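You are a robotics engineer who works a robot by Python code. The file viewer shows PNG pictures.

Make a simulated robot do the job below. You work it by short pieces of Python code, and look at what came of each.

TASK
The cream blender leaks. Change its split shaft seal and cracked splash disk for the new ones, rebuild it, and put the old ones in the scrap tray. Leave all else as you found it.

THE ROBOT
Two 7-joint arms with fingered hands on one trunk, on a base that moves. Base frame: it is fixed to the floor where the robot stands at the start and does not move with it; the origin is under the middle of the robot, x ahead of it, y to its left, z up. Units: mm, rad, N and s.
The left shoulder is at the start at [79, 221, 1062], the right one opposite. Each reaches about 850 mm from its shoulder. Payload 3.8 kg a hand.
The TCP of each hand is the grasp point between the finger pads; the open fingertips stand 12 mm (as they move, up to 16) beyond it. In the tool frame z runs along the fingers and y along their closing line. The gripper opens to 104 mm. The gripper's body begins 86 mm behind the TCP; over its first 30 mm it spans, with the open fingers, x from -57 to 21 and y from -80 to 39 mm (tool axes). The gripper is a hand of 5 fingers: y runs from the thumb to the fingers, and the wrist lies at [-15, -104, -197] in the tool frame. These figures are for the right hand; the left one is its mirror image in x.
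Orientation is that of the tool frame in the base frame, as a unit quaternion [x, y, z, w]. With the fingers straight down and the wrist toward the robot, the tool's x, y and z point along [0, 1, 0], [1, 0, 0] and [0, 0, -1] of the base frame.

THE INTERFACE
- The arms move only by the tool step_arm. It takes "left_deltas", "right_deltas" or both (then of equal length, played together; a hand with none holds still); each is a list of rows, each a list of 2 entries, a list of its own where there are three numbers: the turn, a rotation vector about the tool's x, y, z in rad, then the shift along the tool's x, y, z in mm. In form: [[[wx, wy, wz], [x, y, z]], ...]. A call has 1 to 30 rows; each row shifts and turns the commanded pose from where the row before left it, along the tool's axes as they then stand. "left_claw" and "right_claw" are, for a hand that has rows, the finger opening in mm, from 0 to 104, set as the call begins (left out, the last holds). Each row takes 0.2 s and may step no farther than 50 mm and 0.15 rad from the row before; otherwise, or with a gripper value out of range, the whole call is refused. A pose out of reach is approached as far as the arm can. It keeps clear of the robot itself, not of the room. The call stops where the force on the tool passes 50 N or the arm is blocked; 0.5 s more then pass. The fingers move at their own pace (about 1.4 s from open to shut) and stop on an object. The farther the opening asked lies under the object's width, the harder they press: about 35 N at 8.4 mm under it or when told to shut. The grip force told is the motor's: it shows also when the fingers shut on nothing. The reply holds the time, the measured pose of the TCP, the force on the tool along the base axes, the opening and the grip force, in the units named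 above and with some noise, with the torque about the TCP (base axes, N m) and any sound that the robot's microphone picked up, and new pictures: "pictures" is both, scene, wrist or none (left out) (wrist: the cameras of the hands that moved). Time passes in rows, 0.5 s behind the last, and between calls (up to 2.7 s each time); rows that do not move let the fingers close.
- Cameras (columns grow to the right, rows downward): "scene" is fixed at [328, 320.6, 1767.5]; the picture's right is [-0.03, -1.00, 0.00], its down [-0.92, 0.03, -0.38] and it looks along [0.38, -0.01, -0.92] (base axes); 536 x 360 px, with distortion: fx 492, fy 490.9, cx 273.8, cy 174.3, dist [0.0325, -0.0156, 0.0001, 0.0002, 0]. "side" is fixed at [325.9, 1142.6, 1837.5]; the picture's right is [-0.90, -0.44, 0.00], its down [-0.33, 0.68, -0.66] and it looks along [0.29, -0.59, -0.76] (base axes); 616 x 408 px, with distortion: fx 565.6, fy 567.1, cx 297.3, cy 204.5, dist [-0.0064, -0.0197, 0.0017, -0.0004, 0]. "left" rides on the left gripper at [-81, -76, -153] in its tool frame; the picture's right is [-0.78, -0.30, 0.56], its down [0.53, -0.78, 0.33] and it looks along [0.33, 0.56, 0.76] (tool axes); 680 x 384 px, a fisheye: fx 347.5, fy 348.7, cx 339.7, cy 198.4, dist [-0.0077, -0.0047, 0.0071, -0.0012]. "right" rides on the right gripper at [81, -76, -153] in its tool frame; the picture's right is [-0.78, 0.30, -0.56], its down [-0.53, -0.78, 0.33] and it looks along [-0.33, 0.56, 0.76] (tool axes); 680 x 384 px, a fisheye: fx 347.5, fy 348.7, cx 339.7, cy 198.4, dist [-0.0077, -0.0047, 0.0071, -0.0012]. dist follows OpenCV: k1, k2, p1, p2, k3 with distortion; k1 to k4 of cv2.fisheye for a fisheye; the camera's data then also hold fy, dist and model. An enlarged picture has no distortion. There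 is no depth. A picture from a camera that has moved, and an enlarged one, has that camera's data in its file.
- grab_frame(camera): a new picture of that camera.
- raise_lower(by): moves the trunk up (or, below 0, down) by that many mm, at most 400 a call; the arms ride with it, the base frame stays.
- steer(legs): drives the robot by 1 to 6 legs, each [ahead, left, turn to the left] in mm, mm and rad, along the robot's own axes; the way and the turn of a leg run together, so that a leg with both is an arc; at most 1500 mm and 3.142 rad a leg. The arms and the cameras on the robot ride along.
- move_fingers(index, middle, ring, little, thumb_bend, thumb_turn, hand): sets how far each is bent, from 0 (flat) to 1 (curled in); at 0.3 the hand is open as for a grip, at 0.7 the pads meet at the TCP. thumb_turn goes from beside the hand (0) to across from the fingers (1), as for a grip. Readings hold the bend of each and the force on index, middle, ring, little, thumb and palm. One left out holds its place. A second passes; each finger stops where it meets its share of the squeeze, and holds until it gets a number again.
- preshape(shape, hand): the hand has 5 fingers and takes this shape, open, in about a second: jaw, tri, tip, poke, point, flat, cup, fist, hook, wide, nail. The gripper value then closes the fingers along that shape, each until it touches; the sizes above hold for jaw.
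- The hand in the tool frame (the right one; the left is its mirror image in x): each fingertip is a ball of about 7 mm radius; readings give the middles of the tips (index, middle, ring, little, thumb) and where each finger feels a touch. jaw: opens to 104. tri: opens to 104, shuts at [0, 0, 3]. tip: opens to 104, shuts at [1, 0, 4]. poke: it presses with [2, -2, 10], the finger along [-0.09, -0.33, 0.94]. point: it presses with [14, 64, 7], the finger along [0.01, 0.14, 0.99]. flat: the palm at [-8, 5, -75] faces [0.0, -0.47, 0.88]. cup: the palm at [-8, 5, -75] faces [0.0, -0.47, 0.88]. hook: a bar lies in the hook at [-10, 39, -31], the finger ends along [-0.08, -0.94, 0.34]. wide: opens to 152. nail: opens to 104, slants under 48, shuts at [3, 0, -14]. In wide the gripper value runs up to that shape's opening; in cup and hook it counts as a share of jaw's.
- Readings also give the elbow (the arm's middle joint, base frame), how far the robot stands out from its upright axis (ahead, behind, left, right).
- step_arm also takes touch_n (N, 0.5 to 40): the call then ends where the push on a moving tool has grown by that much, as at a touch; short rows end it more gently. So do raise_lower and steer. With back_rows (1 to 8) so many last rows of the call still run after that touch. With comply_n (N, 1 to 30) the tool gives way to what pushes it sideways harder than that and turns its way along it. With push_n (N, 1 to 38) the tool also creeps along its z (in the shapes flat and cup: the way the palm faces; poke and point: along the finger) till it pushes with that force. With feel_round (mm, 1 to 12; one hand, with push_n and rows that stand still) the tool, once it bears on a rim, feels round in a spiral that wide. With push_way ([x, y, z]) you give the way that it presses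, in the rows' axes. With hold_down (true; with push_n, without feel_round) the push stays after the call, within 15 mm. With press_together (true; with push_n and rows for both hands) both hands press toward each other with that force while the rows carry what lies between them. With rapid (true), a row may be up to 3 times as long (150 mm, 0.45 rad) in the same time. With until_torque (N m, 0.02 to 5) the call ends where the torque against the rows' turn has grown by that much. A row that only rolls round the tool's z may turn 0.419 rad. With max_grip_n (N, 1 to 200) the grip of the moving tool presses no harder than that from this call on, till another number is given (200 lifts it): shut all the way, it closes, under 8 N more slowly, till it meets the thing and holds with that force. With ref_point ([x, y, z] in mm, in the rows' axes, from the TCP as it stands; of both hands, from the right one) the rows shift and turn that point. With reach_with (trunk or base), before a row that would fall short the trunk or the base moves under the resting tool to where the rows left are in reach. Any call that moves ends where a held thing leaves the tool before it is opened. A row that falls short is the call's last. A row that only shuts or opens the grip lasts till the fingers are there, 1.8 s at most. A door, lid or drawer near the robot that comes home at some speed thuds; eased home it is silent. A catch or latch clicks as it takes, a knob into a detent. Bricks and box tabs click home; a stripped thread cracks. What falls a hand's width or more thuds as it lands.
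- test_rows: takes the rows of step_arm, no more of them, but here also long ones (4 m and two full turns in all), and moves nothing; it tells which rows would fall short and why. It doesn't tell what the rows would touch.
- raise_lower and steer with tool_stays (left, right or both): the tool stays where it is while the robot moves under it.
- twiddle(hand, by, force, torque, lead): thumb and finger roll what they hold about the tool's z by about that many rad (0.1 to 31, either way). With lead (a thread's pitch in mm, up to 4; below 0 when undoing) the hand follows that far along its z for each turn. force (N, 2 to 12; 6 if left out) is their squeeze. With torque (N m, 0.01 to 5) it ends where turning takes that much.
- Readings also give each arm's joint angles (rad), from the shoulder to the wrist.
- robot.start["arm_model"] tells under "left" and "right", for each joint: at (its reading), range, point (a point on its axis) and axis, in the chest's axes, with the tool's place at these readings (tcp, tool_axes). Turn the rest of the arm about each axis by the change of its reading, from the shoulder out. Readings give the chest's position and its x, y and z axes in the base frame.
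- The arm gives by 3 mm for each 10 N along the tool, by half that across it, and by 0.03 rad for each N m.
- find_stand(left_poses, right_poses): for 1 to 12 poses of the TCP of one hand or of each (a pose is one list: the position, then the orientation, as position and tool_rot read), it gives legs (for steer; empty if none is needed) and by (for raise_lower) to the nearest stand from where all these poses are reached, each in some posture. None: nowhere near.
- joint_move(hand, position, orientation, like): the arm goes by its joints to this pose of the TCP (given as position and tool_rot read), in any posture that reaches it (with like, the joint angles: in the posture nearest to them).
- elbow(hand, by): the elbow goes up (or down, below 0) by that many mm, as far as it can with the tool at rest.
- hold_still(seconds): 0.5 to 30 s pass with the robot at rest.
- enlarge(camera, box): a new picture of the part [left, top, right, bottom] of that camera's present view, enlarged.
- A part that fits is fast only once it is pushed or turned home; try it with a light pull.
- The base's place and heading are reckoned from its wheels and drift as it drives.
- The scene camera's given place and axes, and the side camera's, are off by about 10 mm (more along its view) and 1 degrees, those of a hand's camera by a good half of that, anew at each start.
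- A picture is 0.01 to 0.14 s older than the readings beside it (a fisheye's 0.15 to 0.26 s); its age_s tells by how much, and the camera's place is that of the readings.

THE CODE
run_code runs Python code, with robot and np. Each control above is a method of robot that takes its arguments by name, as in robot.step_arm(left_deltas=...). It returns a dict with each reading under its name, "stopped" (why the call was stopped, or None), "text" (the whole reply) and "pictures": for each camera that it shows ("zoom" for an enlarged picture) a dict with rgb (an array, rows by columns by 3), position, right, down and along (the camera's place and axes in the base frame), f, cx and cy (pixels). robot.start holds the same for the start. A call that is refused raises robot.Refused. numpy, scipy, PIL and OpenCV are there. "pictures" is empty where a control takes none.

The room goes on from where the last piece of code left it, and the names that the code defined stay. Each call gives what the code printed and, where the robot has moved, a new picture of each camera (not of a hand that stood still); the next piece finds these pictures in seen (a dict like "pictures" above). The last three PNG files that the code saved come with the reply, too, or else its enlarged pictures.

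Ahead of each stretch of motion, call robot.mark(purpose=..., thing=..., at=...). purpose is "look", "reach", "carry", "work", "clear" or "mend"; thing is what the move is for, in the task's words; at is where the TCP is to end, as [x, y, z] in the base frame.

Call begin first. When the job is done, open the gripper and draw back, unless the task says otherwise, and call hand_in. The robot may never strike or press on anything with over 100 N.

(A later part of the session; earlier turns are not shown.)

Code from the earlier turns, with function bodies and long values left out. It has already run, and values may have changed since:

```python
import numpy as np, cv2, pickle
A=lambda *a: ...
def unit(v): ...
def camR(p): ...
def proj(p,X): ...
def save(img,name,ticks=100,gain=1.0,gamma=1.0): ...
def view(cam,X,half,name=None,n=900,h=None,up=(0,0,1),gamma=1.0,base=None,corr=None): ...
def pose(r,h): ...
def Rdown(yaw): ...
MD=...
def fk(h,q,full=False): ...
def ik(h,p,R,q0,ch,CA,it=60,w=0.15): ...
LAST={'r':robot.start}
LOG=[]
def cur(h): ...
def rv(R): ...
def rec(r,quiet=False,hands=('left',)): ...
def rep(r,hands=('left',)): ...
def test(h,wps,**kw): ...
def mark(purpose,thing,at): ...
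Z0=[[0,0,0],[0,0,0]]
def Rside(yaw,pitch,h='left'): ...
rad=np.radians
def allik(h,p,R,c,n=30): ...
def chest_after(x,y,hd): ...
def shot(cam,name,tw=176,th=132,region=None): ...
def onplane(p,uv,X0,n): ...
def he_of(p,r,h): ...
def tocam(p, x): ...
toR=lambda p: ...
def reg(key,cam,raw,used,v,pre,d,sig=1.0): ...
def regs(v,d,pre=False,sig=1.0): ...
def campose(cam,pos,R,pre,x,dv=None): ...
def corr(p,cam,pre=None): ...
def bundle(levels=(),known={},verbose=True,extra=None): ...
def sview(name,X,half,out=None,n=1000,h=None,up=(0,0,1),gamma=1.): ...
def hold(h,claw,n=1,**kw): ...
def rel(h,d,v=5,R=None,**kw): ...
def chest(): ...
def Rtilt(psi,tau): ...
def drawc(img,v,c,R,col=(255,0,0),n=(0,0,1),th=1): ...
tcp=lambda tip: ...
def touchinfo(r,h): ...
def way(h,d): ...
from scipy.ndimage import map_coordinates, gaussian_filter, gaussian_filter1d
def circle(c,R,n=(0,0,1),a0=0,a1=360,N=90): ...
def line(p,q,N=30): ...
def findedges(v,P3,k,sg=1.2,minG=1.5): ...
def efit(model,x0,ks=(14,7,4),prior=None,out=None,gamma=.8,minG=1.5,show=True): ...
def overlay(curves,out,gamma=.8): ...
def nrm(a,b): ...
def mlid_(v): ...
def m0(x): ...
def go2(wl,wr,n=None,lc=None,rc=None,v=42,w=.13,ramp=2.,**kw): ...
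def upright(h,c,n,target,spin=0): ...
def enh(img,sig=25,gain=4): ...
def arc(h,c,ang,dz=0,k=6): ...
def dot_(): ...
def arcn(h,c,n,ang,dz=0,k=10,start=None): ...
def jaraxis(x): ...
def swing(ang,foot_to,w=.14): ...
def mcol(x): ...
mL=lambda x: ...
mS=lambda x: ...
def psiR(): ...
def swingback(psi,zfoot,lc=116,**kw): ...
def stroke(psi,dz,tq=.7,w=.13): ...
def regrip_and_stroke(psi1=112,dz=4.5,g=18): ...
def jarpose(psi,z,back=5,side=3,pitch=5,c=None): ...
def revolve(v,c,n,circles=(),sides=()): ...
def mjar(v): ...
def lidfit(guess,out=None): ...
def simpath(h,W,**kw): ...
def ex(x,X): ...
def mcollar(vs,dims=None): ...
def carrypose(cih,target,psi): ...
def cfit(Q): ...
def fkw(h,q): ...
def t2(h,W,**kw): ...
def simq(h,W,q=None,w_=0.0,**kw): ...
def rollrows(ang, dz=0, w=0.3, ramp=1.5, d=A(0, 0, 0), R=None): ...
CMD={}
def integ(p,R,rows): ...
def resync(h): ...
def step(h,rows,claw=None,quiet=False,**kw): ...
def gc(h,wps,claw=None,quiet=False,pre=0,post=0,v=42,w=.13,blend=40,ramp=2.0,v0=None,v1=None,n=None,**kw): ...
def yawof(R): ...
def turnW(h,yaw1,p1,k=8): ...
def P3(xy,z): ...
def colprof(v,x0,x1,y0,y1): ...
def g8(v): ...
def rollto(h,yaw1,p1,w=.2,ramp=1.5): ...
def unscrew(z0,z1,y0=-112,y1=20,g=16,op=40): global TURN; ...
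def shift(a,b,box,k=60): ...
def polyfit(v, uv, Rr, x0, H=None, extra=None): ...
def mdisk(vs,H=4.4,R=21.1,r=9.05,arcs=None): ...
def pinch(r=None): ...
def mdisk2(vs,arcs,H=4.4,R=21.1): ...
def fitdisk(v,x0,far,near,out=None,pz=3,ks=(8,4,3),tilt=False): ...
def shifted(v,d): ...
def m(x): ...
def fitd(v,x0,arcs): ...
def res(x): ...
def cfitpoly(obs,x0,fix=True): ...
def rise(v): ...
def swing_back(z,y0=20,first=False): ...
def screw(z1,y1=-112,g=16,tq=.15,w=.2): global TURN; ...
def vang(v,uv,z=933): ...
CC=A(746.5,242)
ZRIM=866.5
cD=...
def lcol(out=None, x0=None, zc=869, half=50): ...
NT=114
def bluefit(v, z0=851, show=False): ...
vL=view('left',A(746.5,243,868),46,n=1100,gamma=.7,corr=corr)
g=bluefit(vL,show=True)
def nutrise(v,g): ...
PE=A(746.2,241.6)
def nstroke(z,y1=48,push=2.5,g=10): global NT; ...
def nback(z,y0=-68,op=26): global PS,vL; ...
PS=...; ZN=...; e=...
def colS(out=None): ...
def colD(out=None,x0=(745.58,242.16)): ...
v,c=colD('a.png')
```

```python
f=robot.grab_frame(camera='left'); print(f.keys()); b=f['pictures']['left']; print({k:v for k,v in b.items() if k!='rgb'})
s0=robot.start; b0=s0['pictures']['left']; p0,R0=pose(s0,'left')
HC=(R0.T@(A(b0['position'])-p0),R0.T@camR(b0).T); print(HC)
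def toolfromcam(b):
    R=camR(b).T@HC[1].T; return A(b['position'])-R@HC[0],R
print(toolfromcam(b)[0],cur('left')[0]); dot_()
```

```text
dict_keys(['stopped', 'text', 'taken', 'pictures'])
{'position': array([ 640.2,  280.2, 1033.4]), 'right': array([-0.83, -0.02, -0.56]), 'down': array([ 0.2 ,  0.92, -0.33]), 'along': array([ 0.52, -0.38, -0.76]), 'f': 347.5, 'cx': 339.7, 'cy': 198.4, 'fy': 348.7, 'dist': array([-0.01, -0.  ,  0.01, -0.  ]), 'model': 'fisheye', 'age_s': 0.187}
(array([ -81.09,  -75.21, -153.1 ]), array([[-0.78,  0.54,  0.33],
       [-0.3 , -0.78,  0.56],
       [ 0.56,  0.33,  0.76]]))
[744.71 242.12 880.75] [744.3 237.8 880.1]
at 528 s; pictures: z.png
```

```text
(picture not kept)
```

```python
def step(h,rows,claw=None,quiet=False,**kw):
    a={h+'_deltas':rows}
    if claw is not None: a[h+'_claw']=claw
    r=rec(robot.step_arm(**a,**kw),quiet,(h,)); c=integ(*CMD[h],rows)
    if r['stopped'] or 'comply_n' in kw: resync(h)
    elif 'push_n' in kw: resync(h); CMD[h]=(P3(c[0],CMD[h][0][2]),c[1])
    else: CMD[h]=c
    return r
HC=(A(-81,-75.7,-153),HC[1])
def now(): return toolfromcam(robot.grab_frame(camera='left')['pictures']['left'])
def pinchnow():
    p,R=now(); t=A(LAST['r']['left_fingertips']); return p+R@(t[0]+t[4])/2
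def nback(z,y0=-68,op=26):
    global PS,vL
    r=step('left',[Z0]+rollto('left',y0,P3(PS,z),w=.2),claw=op)
    vL=view('left',A(746.5,243,868),46,n=1100,gamma=.7,corr=corr); g=bluefit(vL); pn=pinchnow(); e=g[:2]+A(-.25,0)-pn[:2]; h=nutrise(vL,g)
    print('  turned',round(NT),'gasket',g,'pinch',pn,'err',e,'tips over gasket %.1f'%(pn[2]-g[2]),'rise',h)
    im=g8(vL).copy(); drawc(im,vL,g,37.1); drawc(im,vL,g+A(0,0,31.4+h[0]),6.2); save(im[200:1000,150:1000],'a.png'); return e,h
PS=CMD['left'][0][:2]+A(3.6,1.3); PE=A(748,241.6)
r=gc('left',[(P3(PS,ZN),None)],n=2)
for k in range(3):
    r=nstroke(ZN)
    if r['stopped']: break
    ZN+=.25; e,h=nback(ZN)
    if np.linalg.norm(e)>2.6 or r['stopped']: break
    PS=PS+.4*e
```

```text
L t530 p [747.9 241.5 882.2] yaw -67.6 z [0.005, 0.003, -1.0] F [0.4, -0.2, 0.0] T [0.01, 0.03, 0.02] w 26.6 g 0.0 ff [0.0, 0.0, 0.0, 0.0, 0.0, 0.0]
L t535 p [746.8 241.6 880.1] yaw 47.9 z [0.003, 0.007, -1.0] F [-0.8, 0.6, 2.4] T [-0.04, -0.03, -0.03] w 12.6 g 9.7 ff [8.5, 0.0, 0.0, 0.0, 9.1, 0.0]
L t539 p [748.5 240.2 877.6] yaw -68.0 z [0.003, 0.005, -1.0] F [-1.7, 0.5, 0.6] T [0.04, 0.05, 0.0] w 28.5 g 0.1 ff [0.0, 0.0, 0.0, 0.0, 0.8, 0.0]
  turned 462 gasket [747.9  241.35 849.98] pinch [747.81 242.18 874.52] err [-0.17 -0.83] tips over gasket 24.5 rise (np.float64(1.5), np.float64(33.9))
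L t544 p [746.1 241.2 877.4] yaw 48.1 z [0.011, 0.011, -1.0] F [0.5, 1.2, 3.2] T [0.01, -0.05, -0.04] w 12.5 g 10.1 ff [10.0, 0.0, 0.0, 0.0, 8.2, 0.0]
L t548 p [747.9 241.1 878.9] yaw -67.9 z [0.003, 0.005, -1.0] F [1.2, -0.2, -0.1] T [0.02, -0.02, 0.01] w 27.3 g 0.0 ff [0.1, 0.0, 0.0, 0.0, 0.4, 0.1]
  turned 578 gasket [746.98 241.36 849.96] pinch [747.7  243.13 875.99] err [-0.97 -1.77] tips over gasket 26.0 rise (np.float64(1.5), np.float64(34.3))
L t554 p [745.8 242.7 877.3] yaw 47.9 z [0.006, 0.01, -1.0] F [-1.5, 0.4, 2.3] T [0.01, 0.01, 0.0] w 10.3 g 10.2 ff [8.3, 0.0, 0.0, 0.1, 8.9, 0.0]
L t558 p [748.  239.4 881. ] yaw -68.1 z [0.001, 0.004, -1.0] F [-1.1, 0.1, -0.1] T [-0.01, -0.01, -0.01] w 28.3 g 0.1 ff [0.0, 0.1, 0.0, 0.0, 0.0, 0.1]
  turned 694 gasket [751.64 241.25 848.88] pinch [746.98 240.9  876.87] err [4.42 0.35] tips over gasket 28.0 rise (np.float64(1.9), np.float64(34.8))
at 558 s; pictures: scene, left, side, a.png
```

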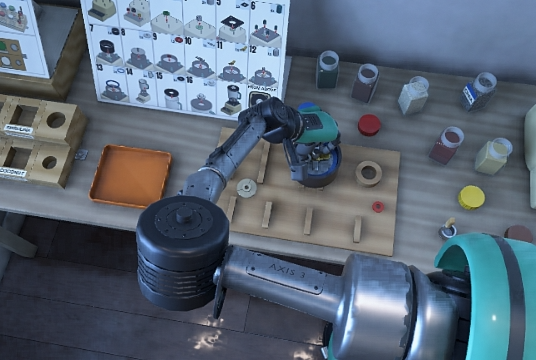

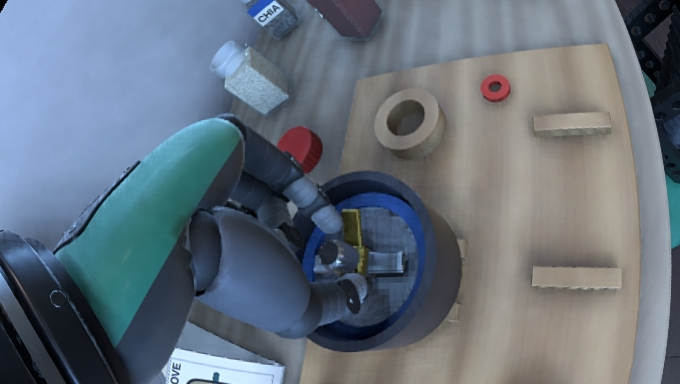

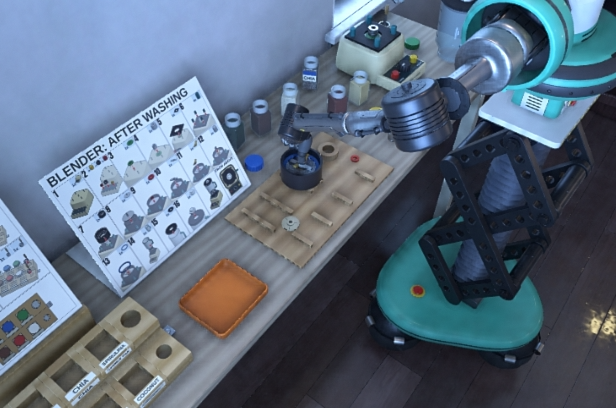

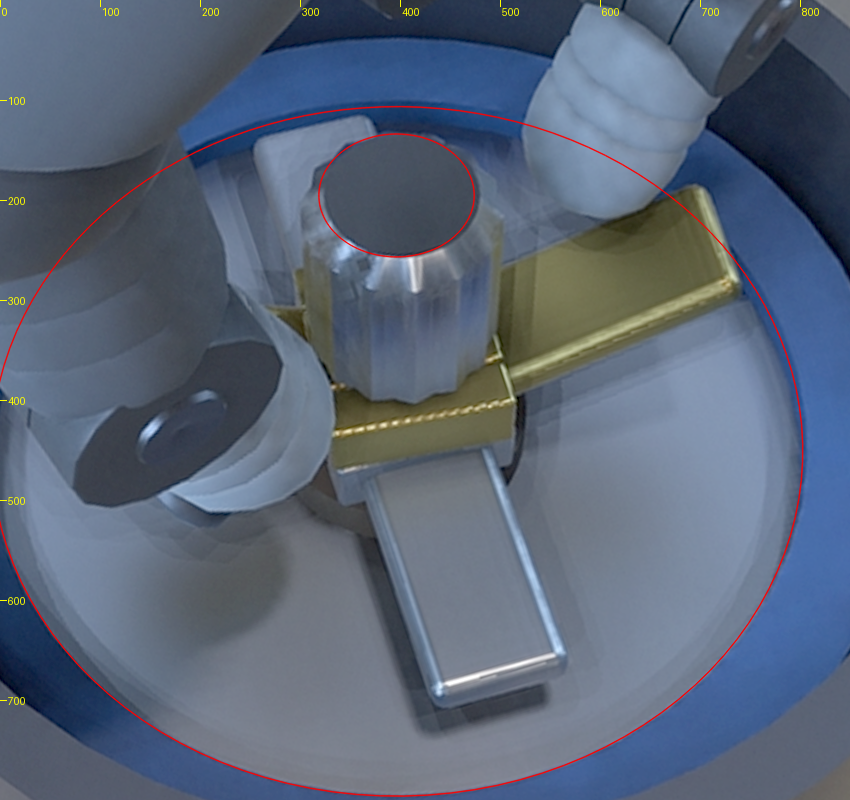

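```python
v,c=colD('b.png',x0=(749,242)); print(c-cD[:2])
for l in LOG[-6:]: print(l['time_s'],l['left_position'],l['left_joint angles'],l['left_elbow'])
ch,CA=chest()
q=A(LOG[-2]['left_joint angles']); pe=P3((748,242),880); Re=Rdown(rad(48))
def selfmotion(q,p,R,dirn,n=30):
    out=[]
    for i in range(n):
        J=np.array([np.r_[(fk('left',q+1e-4*e)[0]-fk('left',q)[0])/1e-4/300,rv(fk('left',q+1e-4*e)[1]@fk('left',q)[1].T)/1e-4] for e in np.eye(7)]).T
        nv=np.linalg.svd(J)[2][-1]; s0=ik('left',p,R,q,ch,CA,it=10,w=0.); s1=ik('left',p,R,q+.01*nv,ch,CA,it=10,w=0.)
        if (s1[3][3][2]-s0[3][3][2])*dirn<0: nv=-nv
        s=ik('left',p,R,q+.15*nv,ch,CA,it=20,w=0.); q=s[0]; out.append(np.r_[q,s[3][3]])
    return np.array(out)
print(selfmotion(q,pe,Re,-1)[::3].round(2))
```

```text
fit [749.09 240.74] n 128 med 0.46 inl 0.95
[ 3.51 -1.41]
534.8 [746.8, 241.6, 880.1] [0.89, 1.449, -1.431, 2.159, 0.525, -1.412, 2.061] [493.5, 412.7, 1220.9]
538.8 [748.5, 240.2, 877.6] [0.677, 1.618, -1.21, 1.763, 2.244, -0.648, -1.3] [461.6, 425.5, 1258.0]
544.0 [746.1, 241.2, 877.4] [0.74, 1.44, -1.279, 2.152, 0.508, -1.421, 2.051] [488.3, 413.2, 1214.9]
547.9 [747.9, 241.1, 878.9] [0.527, 1.625, -1.063, 1.766, 2.258, -0.642, -1.306] [461.6, 424.3, 1259.4]
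553.5 [745.8, 242.7, 877.3] [0.639, 1.438, -1.169, 2.155, 0.508, -1.428, 2.035] [490.4, 413.5, 1211.7]
557.7 [748.0, 239.4, 881.0] [0.435, 1.627, -0.974, 1.768, 2.265, -0.641, -1.309] [460.3, 427.9, 1259.3]
[[   0.54    1.44   -1.06    2.15    0.52   -1.42    2.01  483.52  412.5  1211.77]
 [   0.24    1.4    -0.73    2.15    0.49   -1.44    1.97  474.85  413.06 1197.97]
 [  -0.04    1.31   -0.41    2.15    0.43   -1.49    1.88  458.84  411.32 1172.05]
 [  -0.21    1.1    -0.16    2.15    0.31   -1.56    1.69  428.65  397.29 1121.47]
 [  -0.25    0.82   -0.01    2.15    0.13   -1.62    1.45  395.08  359.49 1061.75]
 [  -0.23    0.53    0.11    2.15   -0.06   -1.63    1.18  370.    300.89 1012.33]
 [  -0.18    0.24    0.22    2.15   -0.24   -1.59    0.92  356.97  227.52  979.91]
 [  -0.1    -0.04    0.33    2.15   -0.41   -1.5     0.67  357.62  146.41  968.15]
 [  -0.07   -0.13    0.38    2.15   -0.47   -1.46    0.59  360.94  119.17  969.19]
 [  -0.1    -0.04    0.33    2.15   -0.41   -1.5     0.67  357.62  146.41  968.15]]
at 558 s; pictures: b.png
```

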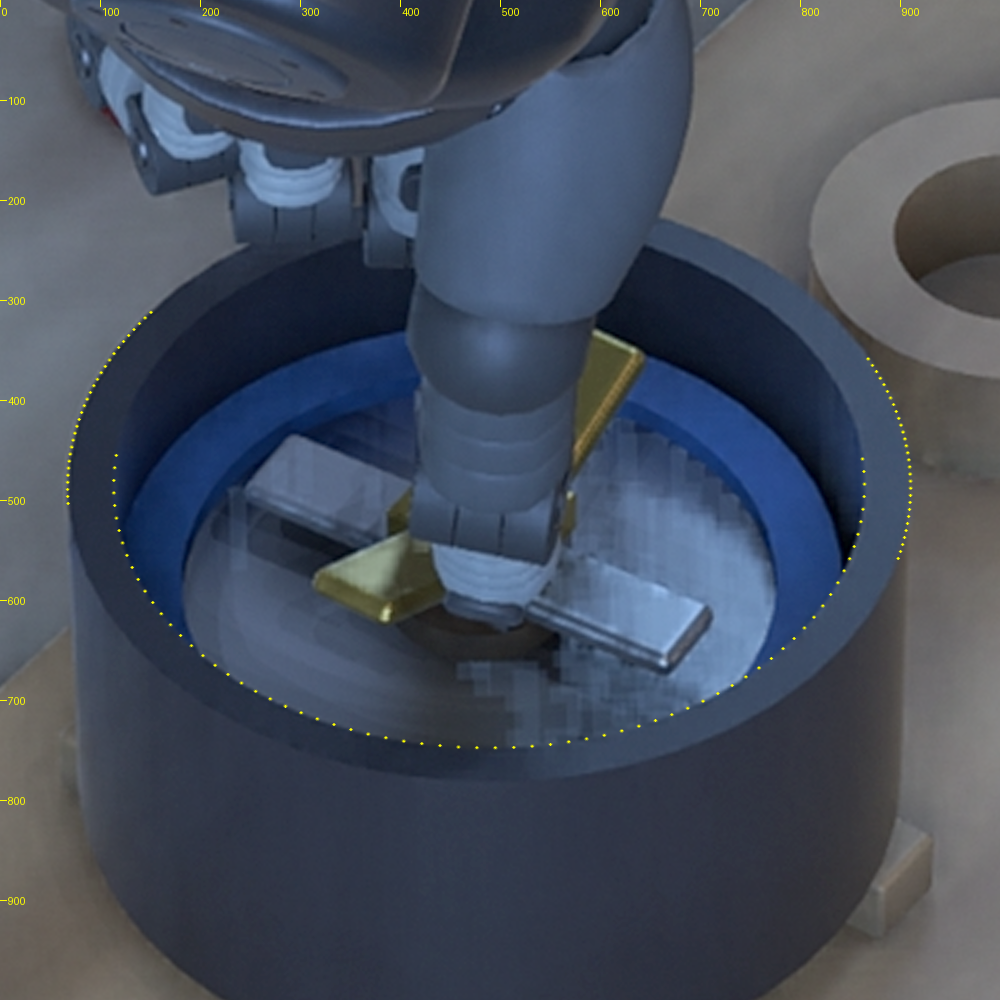

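```python
import inspect
vL=view('left',A(750,242,868),50,'a.png',n=1000,gamma=.7,corr=corr)
g=bluefit(vL,show=True); print(g,pinchnow(),CMD['left'][0],yawof(CMD['left'][1]),pose(LAST['r'],'left')[0])
vS=view('side',A(747,242,900),220,'b.png',n=1000,gamma=.8,corr=corr)
vC=view('scene',A(720,260,850),220,'c.png',n=1000,gamma=.8,corr=corr)
```

```text
gasket [751.68 241.25 848.79] 70 0.1
[751.68 241.25 848.79] [746.98 240.9  876.87] [749.59 239.48 881.2 ] -67.99946693723169 [748.  239.4 881. ]
at 558 s; pictures: a.png, b.png, c.png
```

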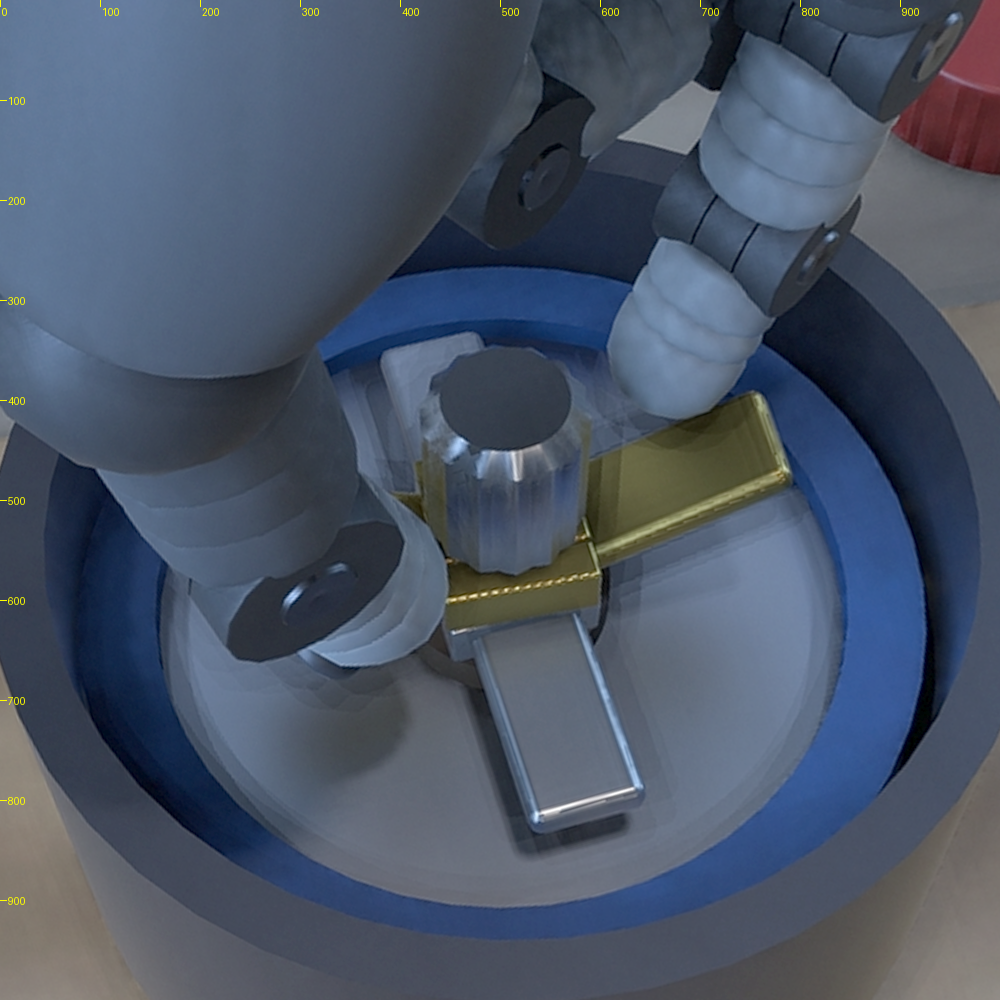

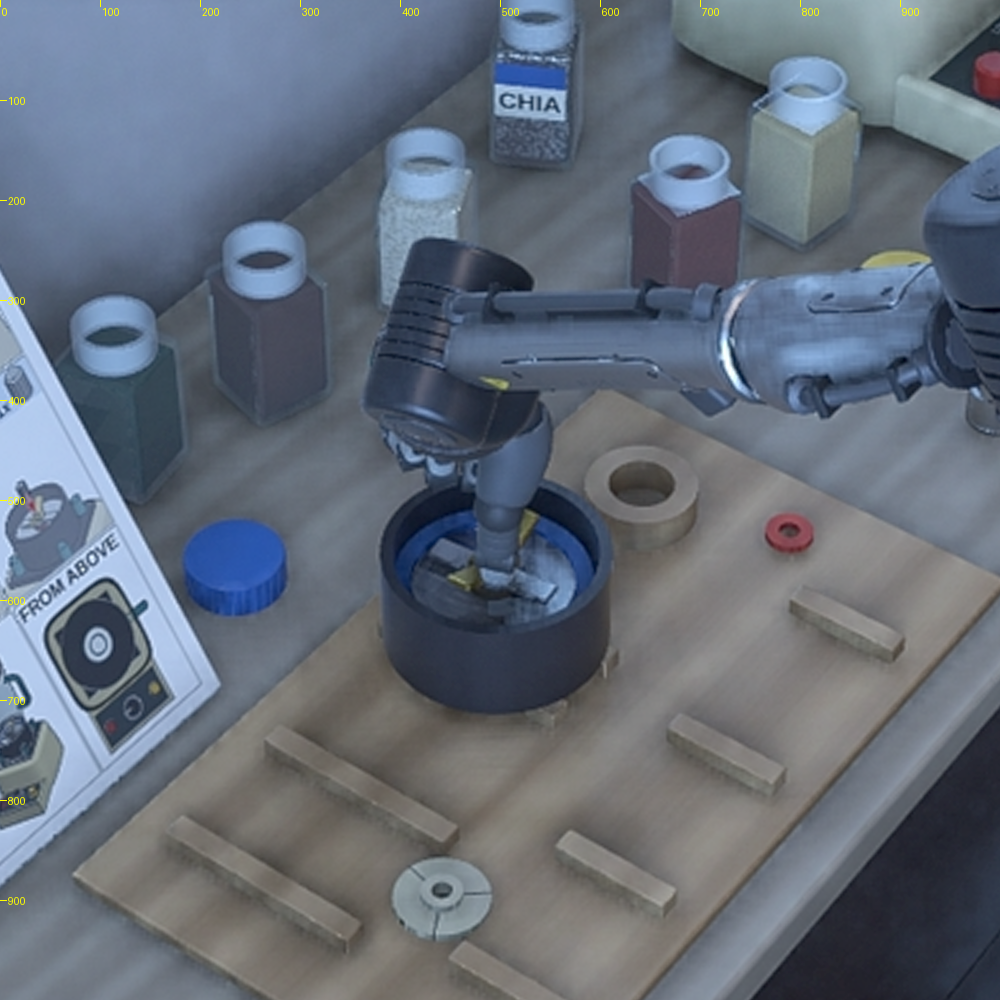

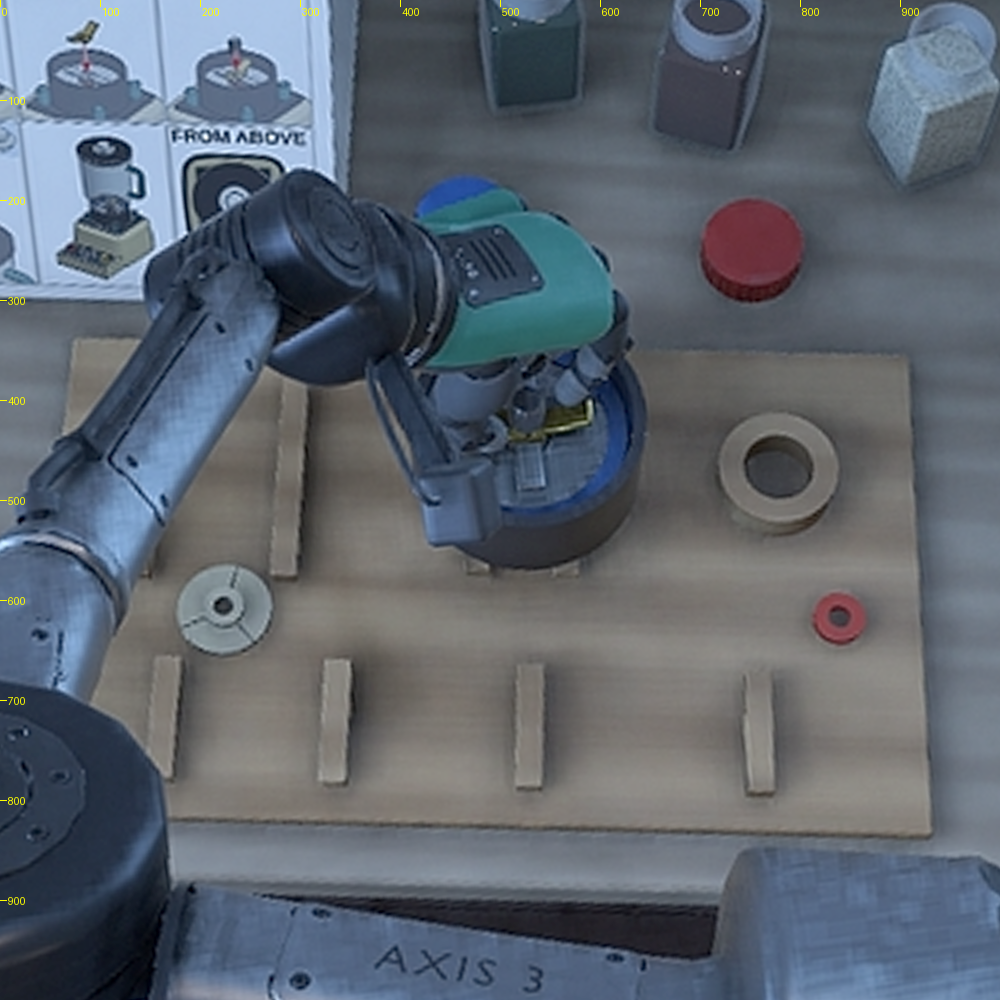

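```python
np.set_printoptions(precision=2,suppress=True,linewidth=160)
q=A(LAST['r']['left_joint angles']); ch,CA=chest()
print(q,MD['left']['rg'])
for y in np.linspace(-68,48,9):
    s=ik('left',A(752,240,881),Rdown(rad(y)) if 'rad' in inspect.getsource(Rdown) is False else Rdown(y),q,ch,CA,it=40,w=0.); q=s[0]; print(round(y),q,round(s[1],2),s[3][3])
```

```text
[ 0.43  1.63 -0.97  1.77  2.27 -0.64 -1.31] [[-1.15  2.97]
 [-0.4   2.57]
 [-2.57  2.57]
 [ 0.03  2.51]
 [-2.86  2.86]
 [-2.01  2.01]
 [-3.    3.  ]]
-68 [-1.15  1.68  0.76  2.51  2.86  1.81 -0.63] 606.82 [ 496.58  411.33 1260.56]
-54 [-1.15  2.57  1.7   2.51  2.86  2.01 -0.23] 1620.09 [ 638.7   217.62 1360.98]
-39 [-1.15  1.57  0.66  1.69 -0.89  0.77  1.74] 0.0 [ 466.34  423.04 1245.78]
-24 [-0.03 -0.4   0.56  2.35 -2.86  1.31  3.  ] 342.53 [353.63  47.6  985.22]
-10 [ 0.67 -0.31  0.8   1.5  -1.27 -2.01  1.88] 2.99 [ 534.23   33.1  1043.83]
4 [ 1.63 -0.04  2.13  1.51 -1.53 -1.66  3.  ] 92.68 [ 659.69   87.19 1249.64]
19 [ 2.39  0.52  2.57  2.22 -0.12 -0.62  3.  ] 181.94 [ 597.13  254.47 1415.2 ]
34 [ 2.08 -0.13  2.57  1.73  2.86 -0.76  2.35] 187.59 [ 630.58   57.29 1369.16]
48 [ 2.04  0.56  2.57  1.14  2.86 -1.7   3.  ] 525.83 [ 634.19  253.03 1338.52]
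at 558 s; pictures: none, as the robot has not moved
```

```python
q=A(LAST['r']['left_joint angles']); ch,CA=chest()
for y in np.linspace(-68,48,13):
    s=ik('left',A(752,240,881),Rdown(rad(y)),q,ch,CA,it=40,w=0.); q=s[0]; print(round(y),q,round(s[1],2),s[3][3])
o=selfmotion(q,A(752,240,881),Rdown(rad(48)),-1,n=16); print(o)
for k in (6,9,12):
    q=o[k,:7]; print('from',k)
    for y in np.linspace(48,-68,7):
        s=ik('left',A(752,240,881),Rdown(rad(y)),q,ch,CA,it=40,w=0.); q=s[0]; print(round(y),q,round(s[1],2),s[3][3])
```

```text
-68 [ 0.44  1.61 -0.97  1.74  2.27 -0.66 -1.31] 0.0 [ 462.55  424.69 1256.62]
-58 [ 0.41  1.66 -0.99  1.82  2.23 -0.5  -1.14] 0.0 [ 457.13  426.31 1269.18]
-49 [ 0.36  1.7  -0.97  1.89  2.11 -0.36 -0.87] 0.0 [ 453.85  426.73 1280.45]
-39 [ 0.22  1.75 -0.88  1.95  1.78 -0.23 -0.39] 0.0 [ 455.52  425.07 1293.32]
-29 [ 0.17  1.77 -0.85  2.01  1.08 -0.21  0.45] 0.0 [ 456.47  423.94 1299.98]
-20 [ 0.38  1.75 -1.04  2.07  0.69 -0.34  0.93] 0.0 [ 448.41  427.39 1290.54]
-10 [ 0.47  1.73 -1.11  2.11  0.52 -0.49  1.22] 0.0 [ 446.97  428.39 1283.81]
0 [ 0.5   1.7  -1.14  2.15  0.45 -0.64  1.41] 0.0 [ 449.28  428.27 1276.27]
9 [ 0.52  1.66 -1.14  2.17  0.43 -0.81  1.56] 0.0 [ 453.98  427.3  1266.48]
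19 [ 0.54  1.61 -1.13  2.18  0.43 -0.97  1.69] 0.0 [ 460.47  425.3  1254.36]
29 [ 0.55  1.56 -1.12  2.18  0.45 -1.13  1.8 ] 0.0 [ 468.3   422.01 1240.4 ]
38 [ 0.56  1.49 -1.11  2.17  0.48 -1.28  1.9 ] 0.0 [ 477.07  417.25 1225.39]
48 [ 0.58  1.43 -1.09  2.14  0.52 -1.42  2.01] 0.0 [ 486.35  411.02 1210.23]
[[   0.48    1.42   -0.98    2.14    0.51   -1.43    1.99  483.79  411.28 1206.1 ]
 [   0.38    1.41   -0.87    2.14    0.5    -1.44    1.98  480.88  411.46 1201.37]
 [   0.28    1.39   -0.76    2.14    0.49   -1.45    1.96  477.47  411.52 1195.81]
 [   0.18    1.37   -0.66    2.14    0.48   -1.46    1.94  473.35  411.37 1189.06]
 [   0.09    1.34   -0.55    2.14    0.46   -1.48    1.91  468.23  410.84 1180.62]
 [   0.      1.3    -0.45    2.14    0.43   -1.5     1.87  461.75  409.61 1169.86]
 [  -0.08    1.25   -0.35    2.14    0.4    -1.52    1.82  453.59  407.15 1156.18]
 [  -0.14    1.18   -0.26    2.14    0.36   -1.54    1.76  443.77  402.75 1139.5 ]
 [  -0.18    1.1    -0.18    2.14    0.31   -1.57    1.69  432.8   395.81 1120.57]
 [  -0.21    1.01   -0.12    2.14    0.26   -1.59    1.61  421.44  386.09 1100.59]
 [  -0.22    0.92   -0.07    2.14    0.2    -1.61    1.53  410.34  373.63 1080.64]
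 [  -0.23    0.82   -0.02    2.14    0.14   -1.62    1.45  399.94  358.63 1061.45]
 [  -0.23    0.73    0.02    2.14    0.07   -1.63    1.36  390.48  341.32 1043.45]
 [  -0.22    0.63    0.06    2.14    0.01   -1.63    1.27  382.13  321.91 1026.95]
 [  -0.21    0.53    0.1     2.14   -0.05   -1.63    1.19  375.    300.62 1012.17]
 [  -0.2     0.44    0.13    2.14   -0.12   -1.63    1.1   369.17  277.68  999.27]]
from 6
48 [-0.08  1.25 -0.35  2.14  0.4  -1.52  1.82] 0.0 [ 453.59  407.15 1156.18]
29 [-0.27  1.52 -0.29  2.18  0.44 -1.15  1.76] 0.0 [ 462.29  423.22 1231.55]
9 [-0.36  1.84 -0.37  2.17  0.36 -0.73  1.83] 0.0 [ 490.89  408.97 1312.54]
-10 [-0.31  1.93 -0.48  2.11  0.2  -0.4   1.76] 0.0 [ 493.46  401.97 1336.43]
-29 [-0.31  1.95 -0.5   2.01  0.04 -0.08  1.65] 0.0 [ 494.06  400.49 1340.42]
-49 [-0.38  1.93 -0.42  1.89 -0.11  0.22  1.52] 0.0 [ 499.21  400.03 1333.5 ]
-68 [-0.53  1.9  -0.23  1.74 -0.26  0.51  1.41] 0.0 [ 509.07  398.7  1318.63]
from 9
48 [-0.21  1.01 -0.12  2.14  0.26 -1.59  1.61] 0.0 [ 421.44  386.09 1100.59]
29 [-0.46  1.17  0.05  2.18  0.35 -1.27  1.45] 0.0 [ 409.99  413.68 1148.26]
9 [-0.79  1.25  0.33  2.17  0.46 -0.95  1.19] 0.0 [ 399.57  427.57 1185.07]
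-10 [-1.01  1.27  0.55  2.11  0.7  -0.67  0.74] 0.0 [ 392.67  432.55 1203.78]
-29 [-1.15  1.32  0.69  2.01  1.2  -0.51  0.07] 0.0 [ 401.45  434.6  1220.23]
-49 [-1.15  1.39  0.7   1.89  1.78 -0.55 -0.7 ] 0.0 [ 420.38  433.05 1227.86]
-68 [-1.07  1.51  0.6   1.74  2.15 -0.71 -1.25] 0.0 [ 452.01  427.01 1238.71]
from 12
48 [-0.23  0.73  0.02  2.14  0.07 -1.63  1.36] 0.0 [ 390.48  341.32 1043.45]
29 [-0.4   0.84  0.14  2.18  0.23 -1.36  1.15] 0.0 [ 370.93  372.54 1075.34]
9 [-0.58  0.95  0.27  2.17  0.43 -1.07  0.88] 0.0 [ 360.76  397.84 1111.91]
-10 [-0.76  1.08  0.41  2.11  0.73 -0.8   0.53] 0.0 [ 365.94  418.16 1152.95]
-29 [-0.94  1.23  0.54  2.01  1.18 -0.6   0.  ] 0.0 [ 387.69  430.91 1194.79]
-49 [-0.96  1.34  0.55  1.89  1.71 -0.61 -0.68] 0.0 [ 411.95  432.07 1212.06]
-68 [-0.84  1.47  0.4   1.74  2.1  -0.74 -1.22] 0.0 [ 447.08  427.5  1229.69]
at 558 s; pictures: none, as the robot has not moved
```

```python
mark('work','cap nut on the blade shaft',[753.8,239.8,881.2])
PS=PS+A(4.2,.35); PE=PE+A(3.8,-.3)
r=gc('left',[(P3(PS,881.3),CMD['left'][1])],n=2,post=1)
vL=view('left',A(750,242,868),46,n=1100,gamma=.7,corr=corr); g=bluefit(vL); pn=pinchnow(); print(g,pn,g[:2]+A(-.25,0)-pn[:2])
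save(vL['rgb'],'a.png',gamma=.7)
```

```text
L t558 p [753.  240.3 881.3] yaw -68.0 z [0.001, 0.004, -1.0] F [-0.5, 0.2, -0.2] T [0.02, -0.01, -0.02] w 28.3 g 0.1 ff [0.0, 0.0, 0.0, 0.0, 0.2, 0.1]
[752.73 242.68 850.62] [750.98 242.32 877.98] [1.5  0.36]
at 558 s; pictures: scene, left, side, a.png
```

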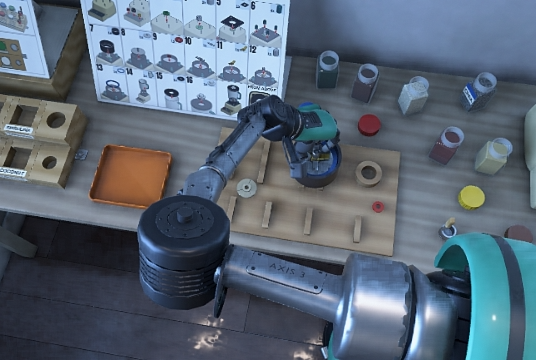

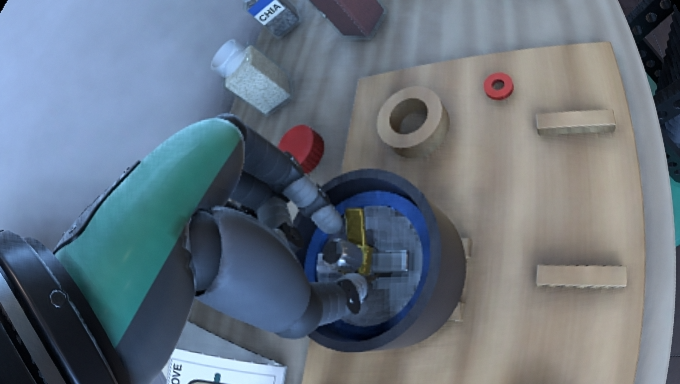

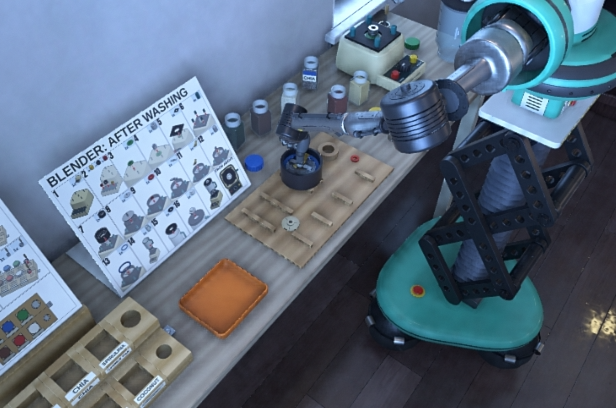

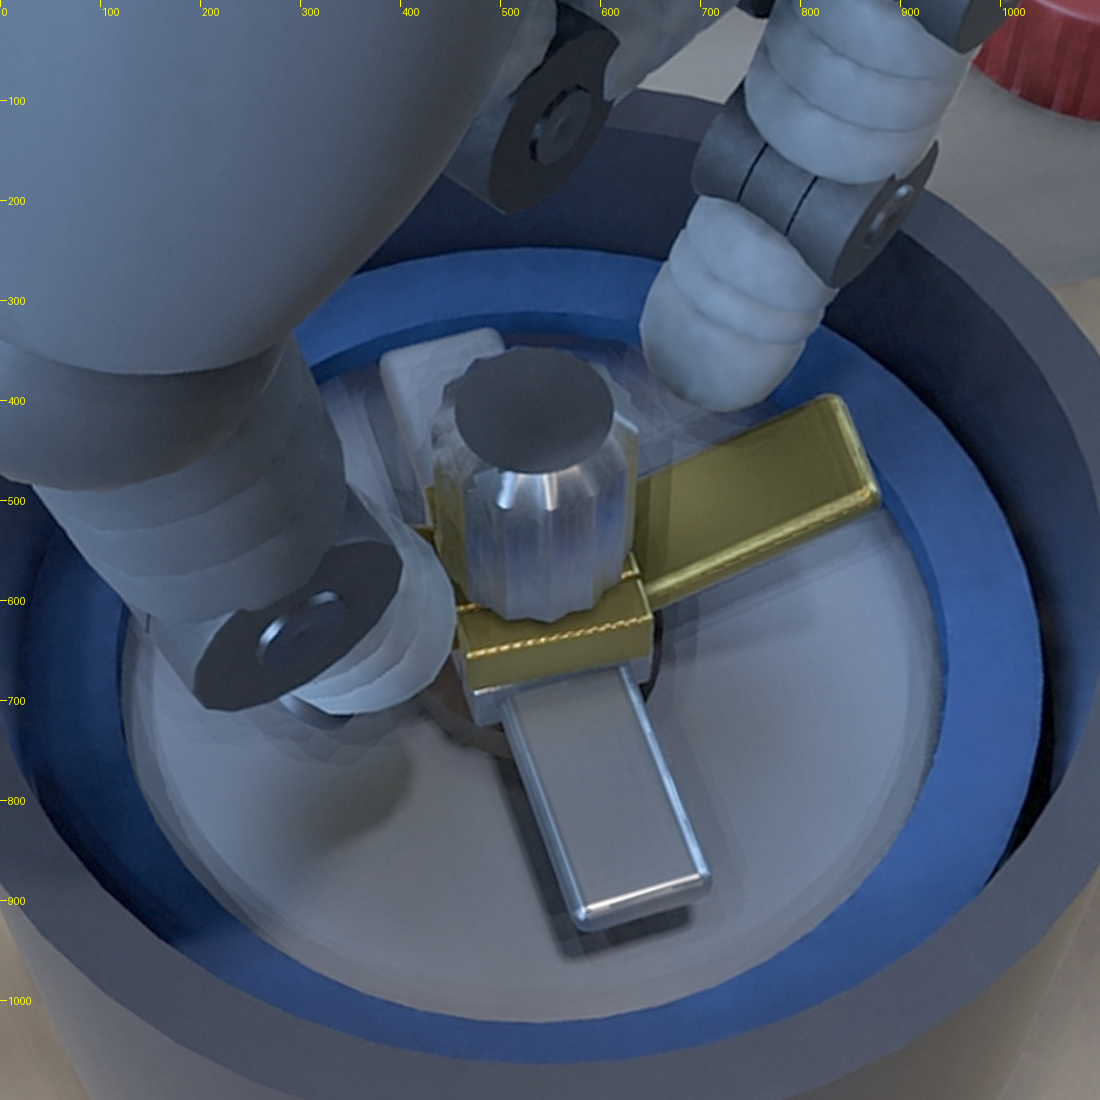

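```python
def nstroke(z=None,y1=48,push=2.5,g=10,w=.11,d0=(0,0,0)):
    global NT
    y0=yawof(CMD['left'][1]); R0=CMD['left'][1]
    first=[[0.,0.,0.],[float(k) for k in R0.T@A(d0)]]
    sv=CMD['left']; CMD['left']=(sv[0]+A(d0),R0); rows=rollto('left',y1,P3(PE,CMD['left'][0][2]),w=w); CMD['left']=sv
    r=step('left',([first] if np.any(A(d0)) else [])+[Z0]+rows+[Z0],claw=0,max_grip_n=g,push_n=push); NT+=y1-y0; return r
r=nstroke(d0=(1.0,.2,0))
print(A(r['left_joint angles']),r['left_elbow'])
v,c=colD(x0=(749.1,240.7)); print(c)
vL=view('left',A(752,242,868),46,'a.png',n=1100,gamma=.7,corr=corr)
```

```text
L t563 p [751.9 242.4 878.3] yaw 47.8 z [0.007, 0.006, -1.0] F [-0.1, 0.7, 2.8] T [0.01, 0.02, -0.04] w 14.8 g 9.4 ff [8.0, 0.1, 0.0, 0.1, 8.5, 0.0]
[ 0.55  1.43 -1.07  2.14  0.51 -1.42  2.01] [486.7, 412.5, 1208.0]
fit [748.22 239.7 ] n 128 med 0.46 inl 0.92
[748.22 239.7 ]
at 563 s; pictures: scene, left, side, a.png
```

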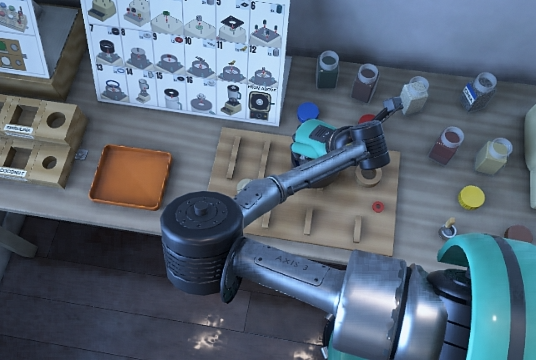

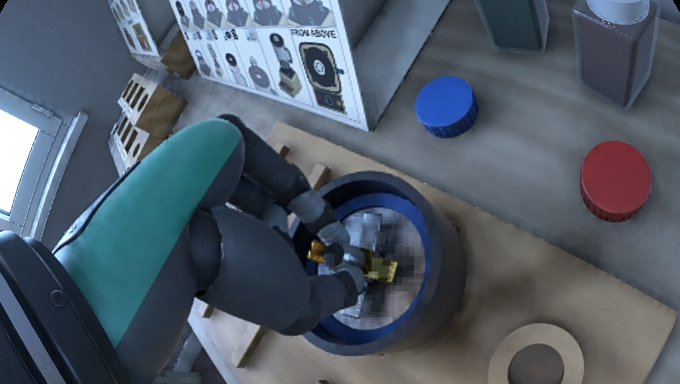

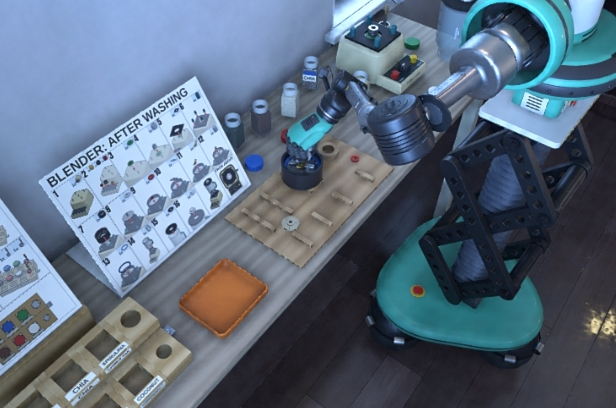

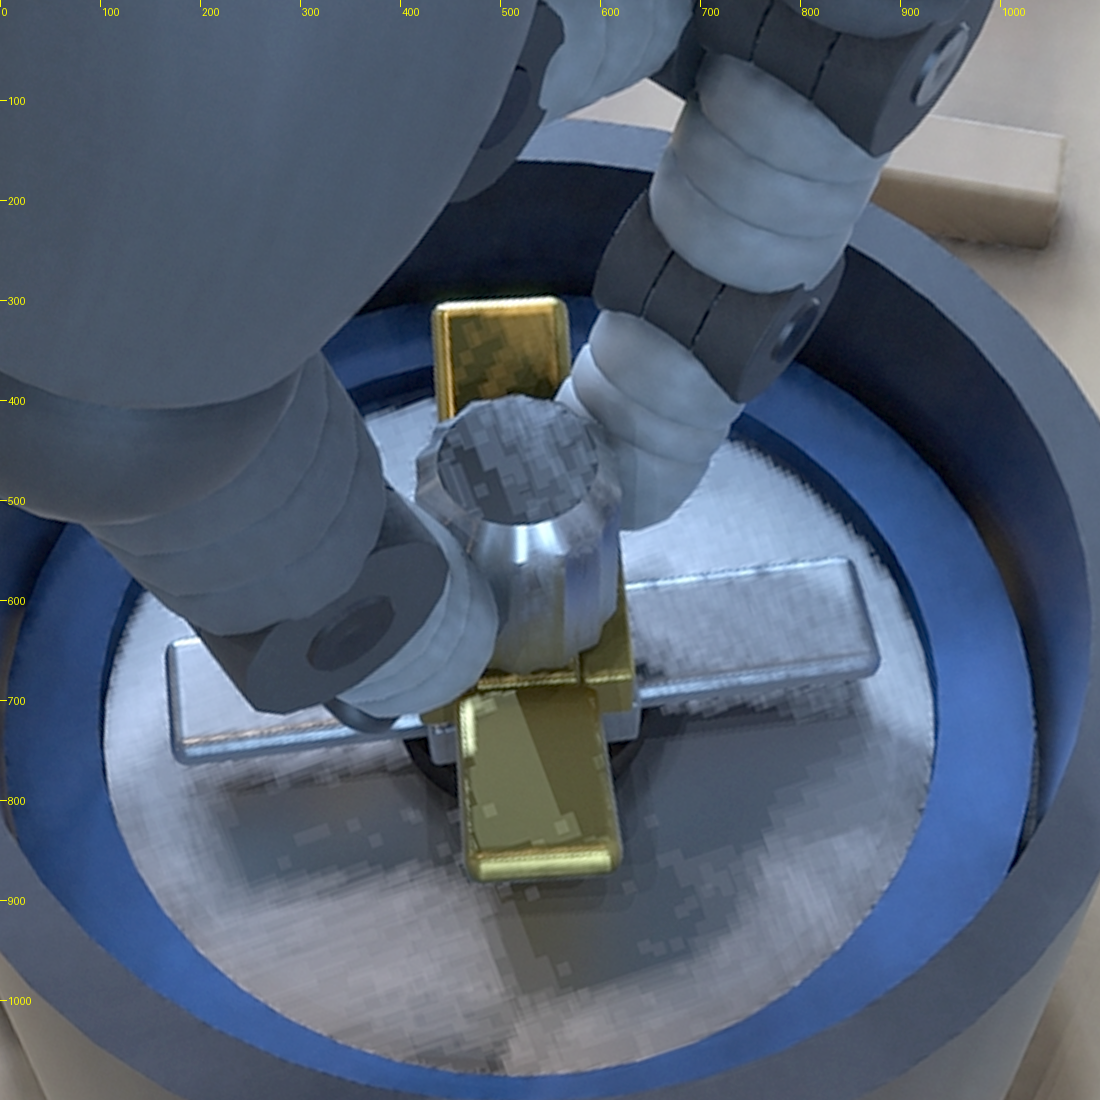

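```python
r=gc('left',[(P3(PE,884),CMD['left'][1])],claw=30,n=2,pre=1)
r=rec(robot.elbow(hand='left',by=-170),False,('left',))
print(A(r['left_joint angles']),r['left_elbow'],r['text'][:300])
vL=view('left',A(752,242,868),46,'a.png',n=1100,gamma=.7,corr=corr); print(pinchnow(),CMD['left'][0])
```

```text
L t565 p [750.1 241.6 882.5] yaw 47.8 z [0.005, 0.007, -1.0] F [0.9, -0.1, 0.2] T [0.0, -0.01, 0.02] w 30.7 g 0.0 ff [0.0, 0.1, 0.0, 0.0, 0.1, 0.1]
L t567 p [749.4 241.2 884.5] yaw 47.9 z [-0.0, 0.004, -1.0] F [0.0, -0.7, -0.8] T [0.04, 0.0, 0.02] w 30.4 g 0.2 ff [0.0, 0.0, 0.1, 0.1, 0.1, 0.0]
[-0.23  0.7   0.04  2.15  0.06 -1.64  1.33] [387.1, 336.8, 1041.6] time_s: 567.3
left_position: [749.4, 241.2, 884.5]
left_tool_rot: [0.359, 0.933, 0.002, -0.001]
left_wrist_force: [0.0, -0.7, -0.8]
left_torque: [0.04, 0.0, 0.02]
left_gripper_width: 30.4
left_gripper_force: 0.2
left_shape: tip
left_bend: [0.57, 0.93, 0.95, 0.96, 0.57, 1.0]
left_finger forces: [0.0,
[749.09 240.86 881.  ] [751.8 241.3 884. ]
at 567 s; pictures: scene, left, side, a.png
```

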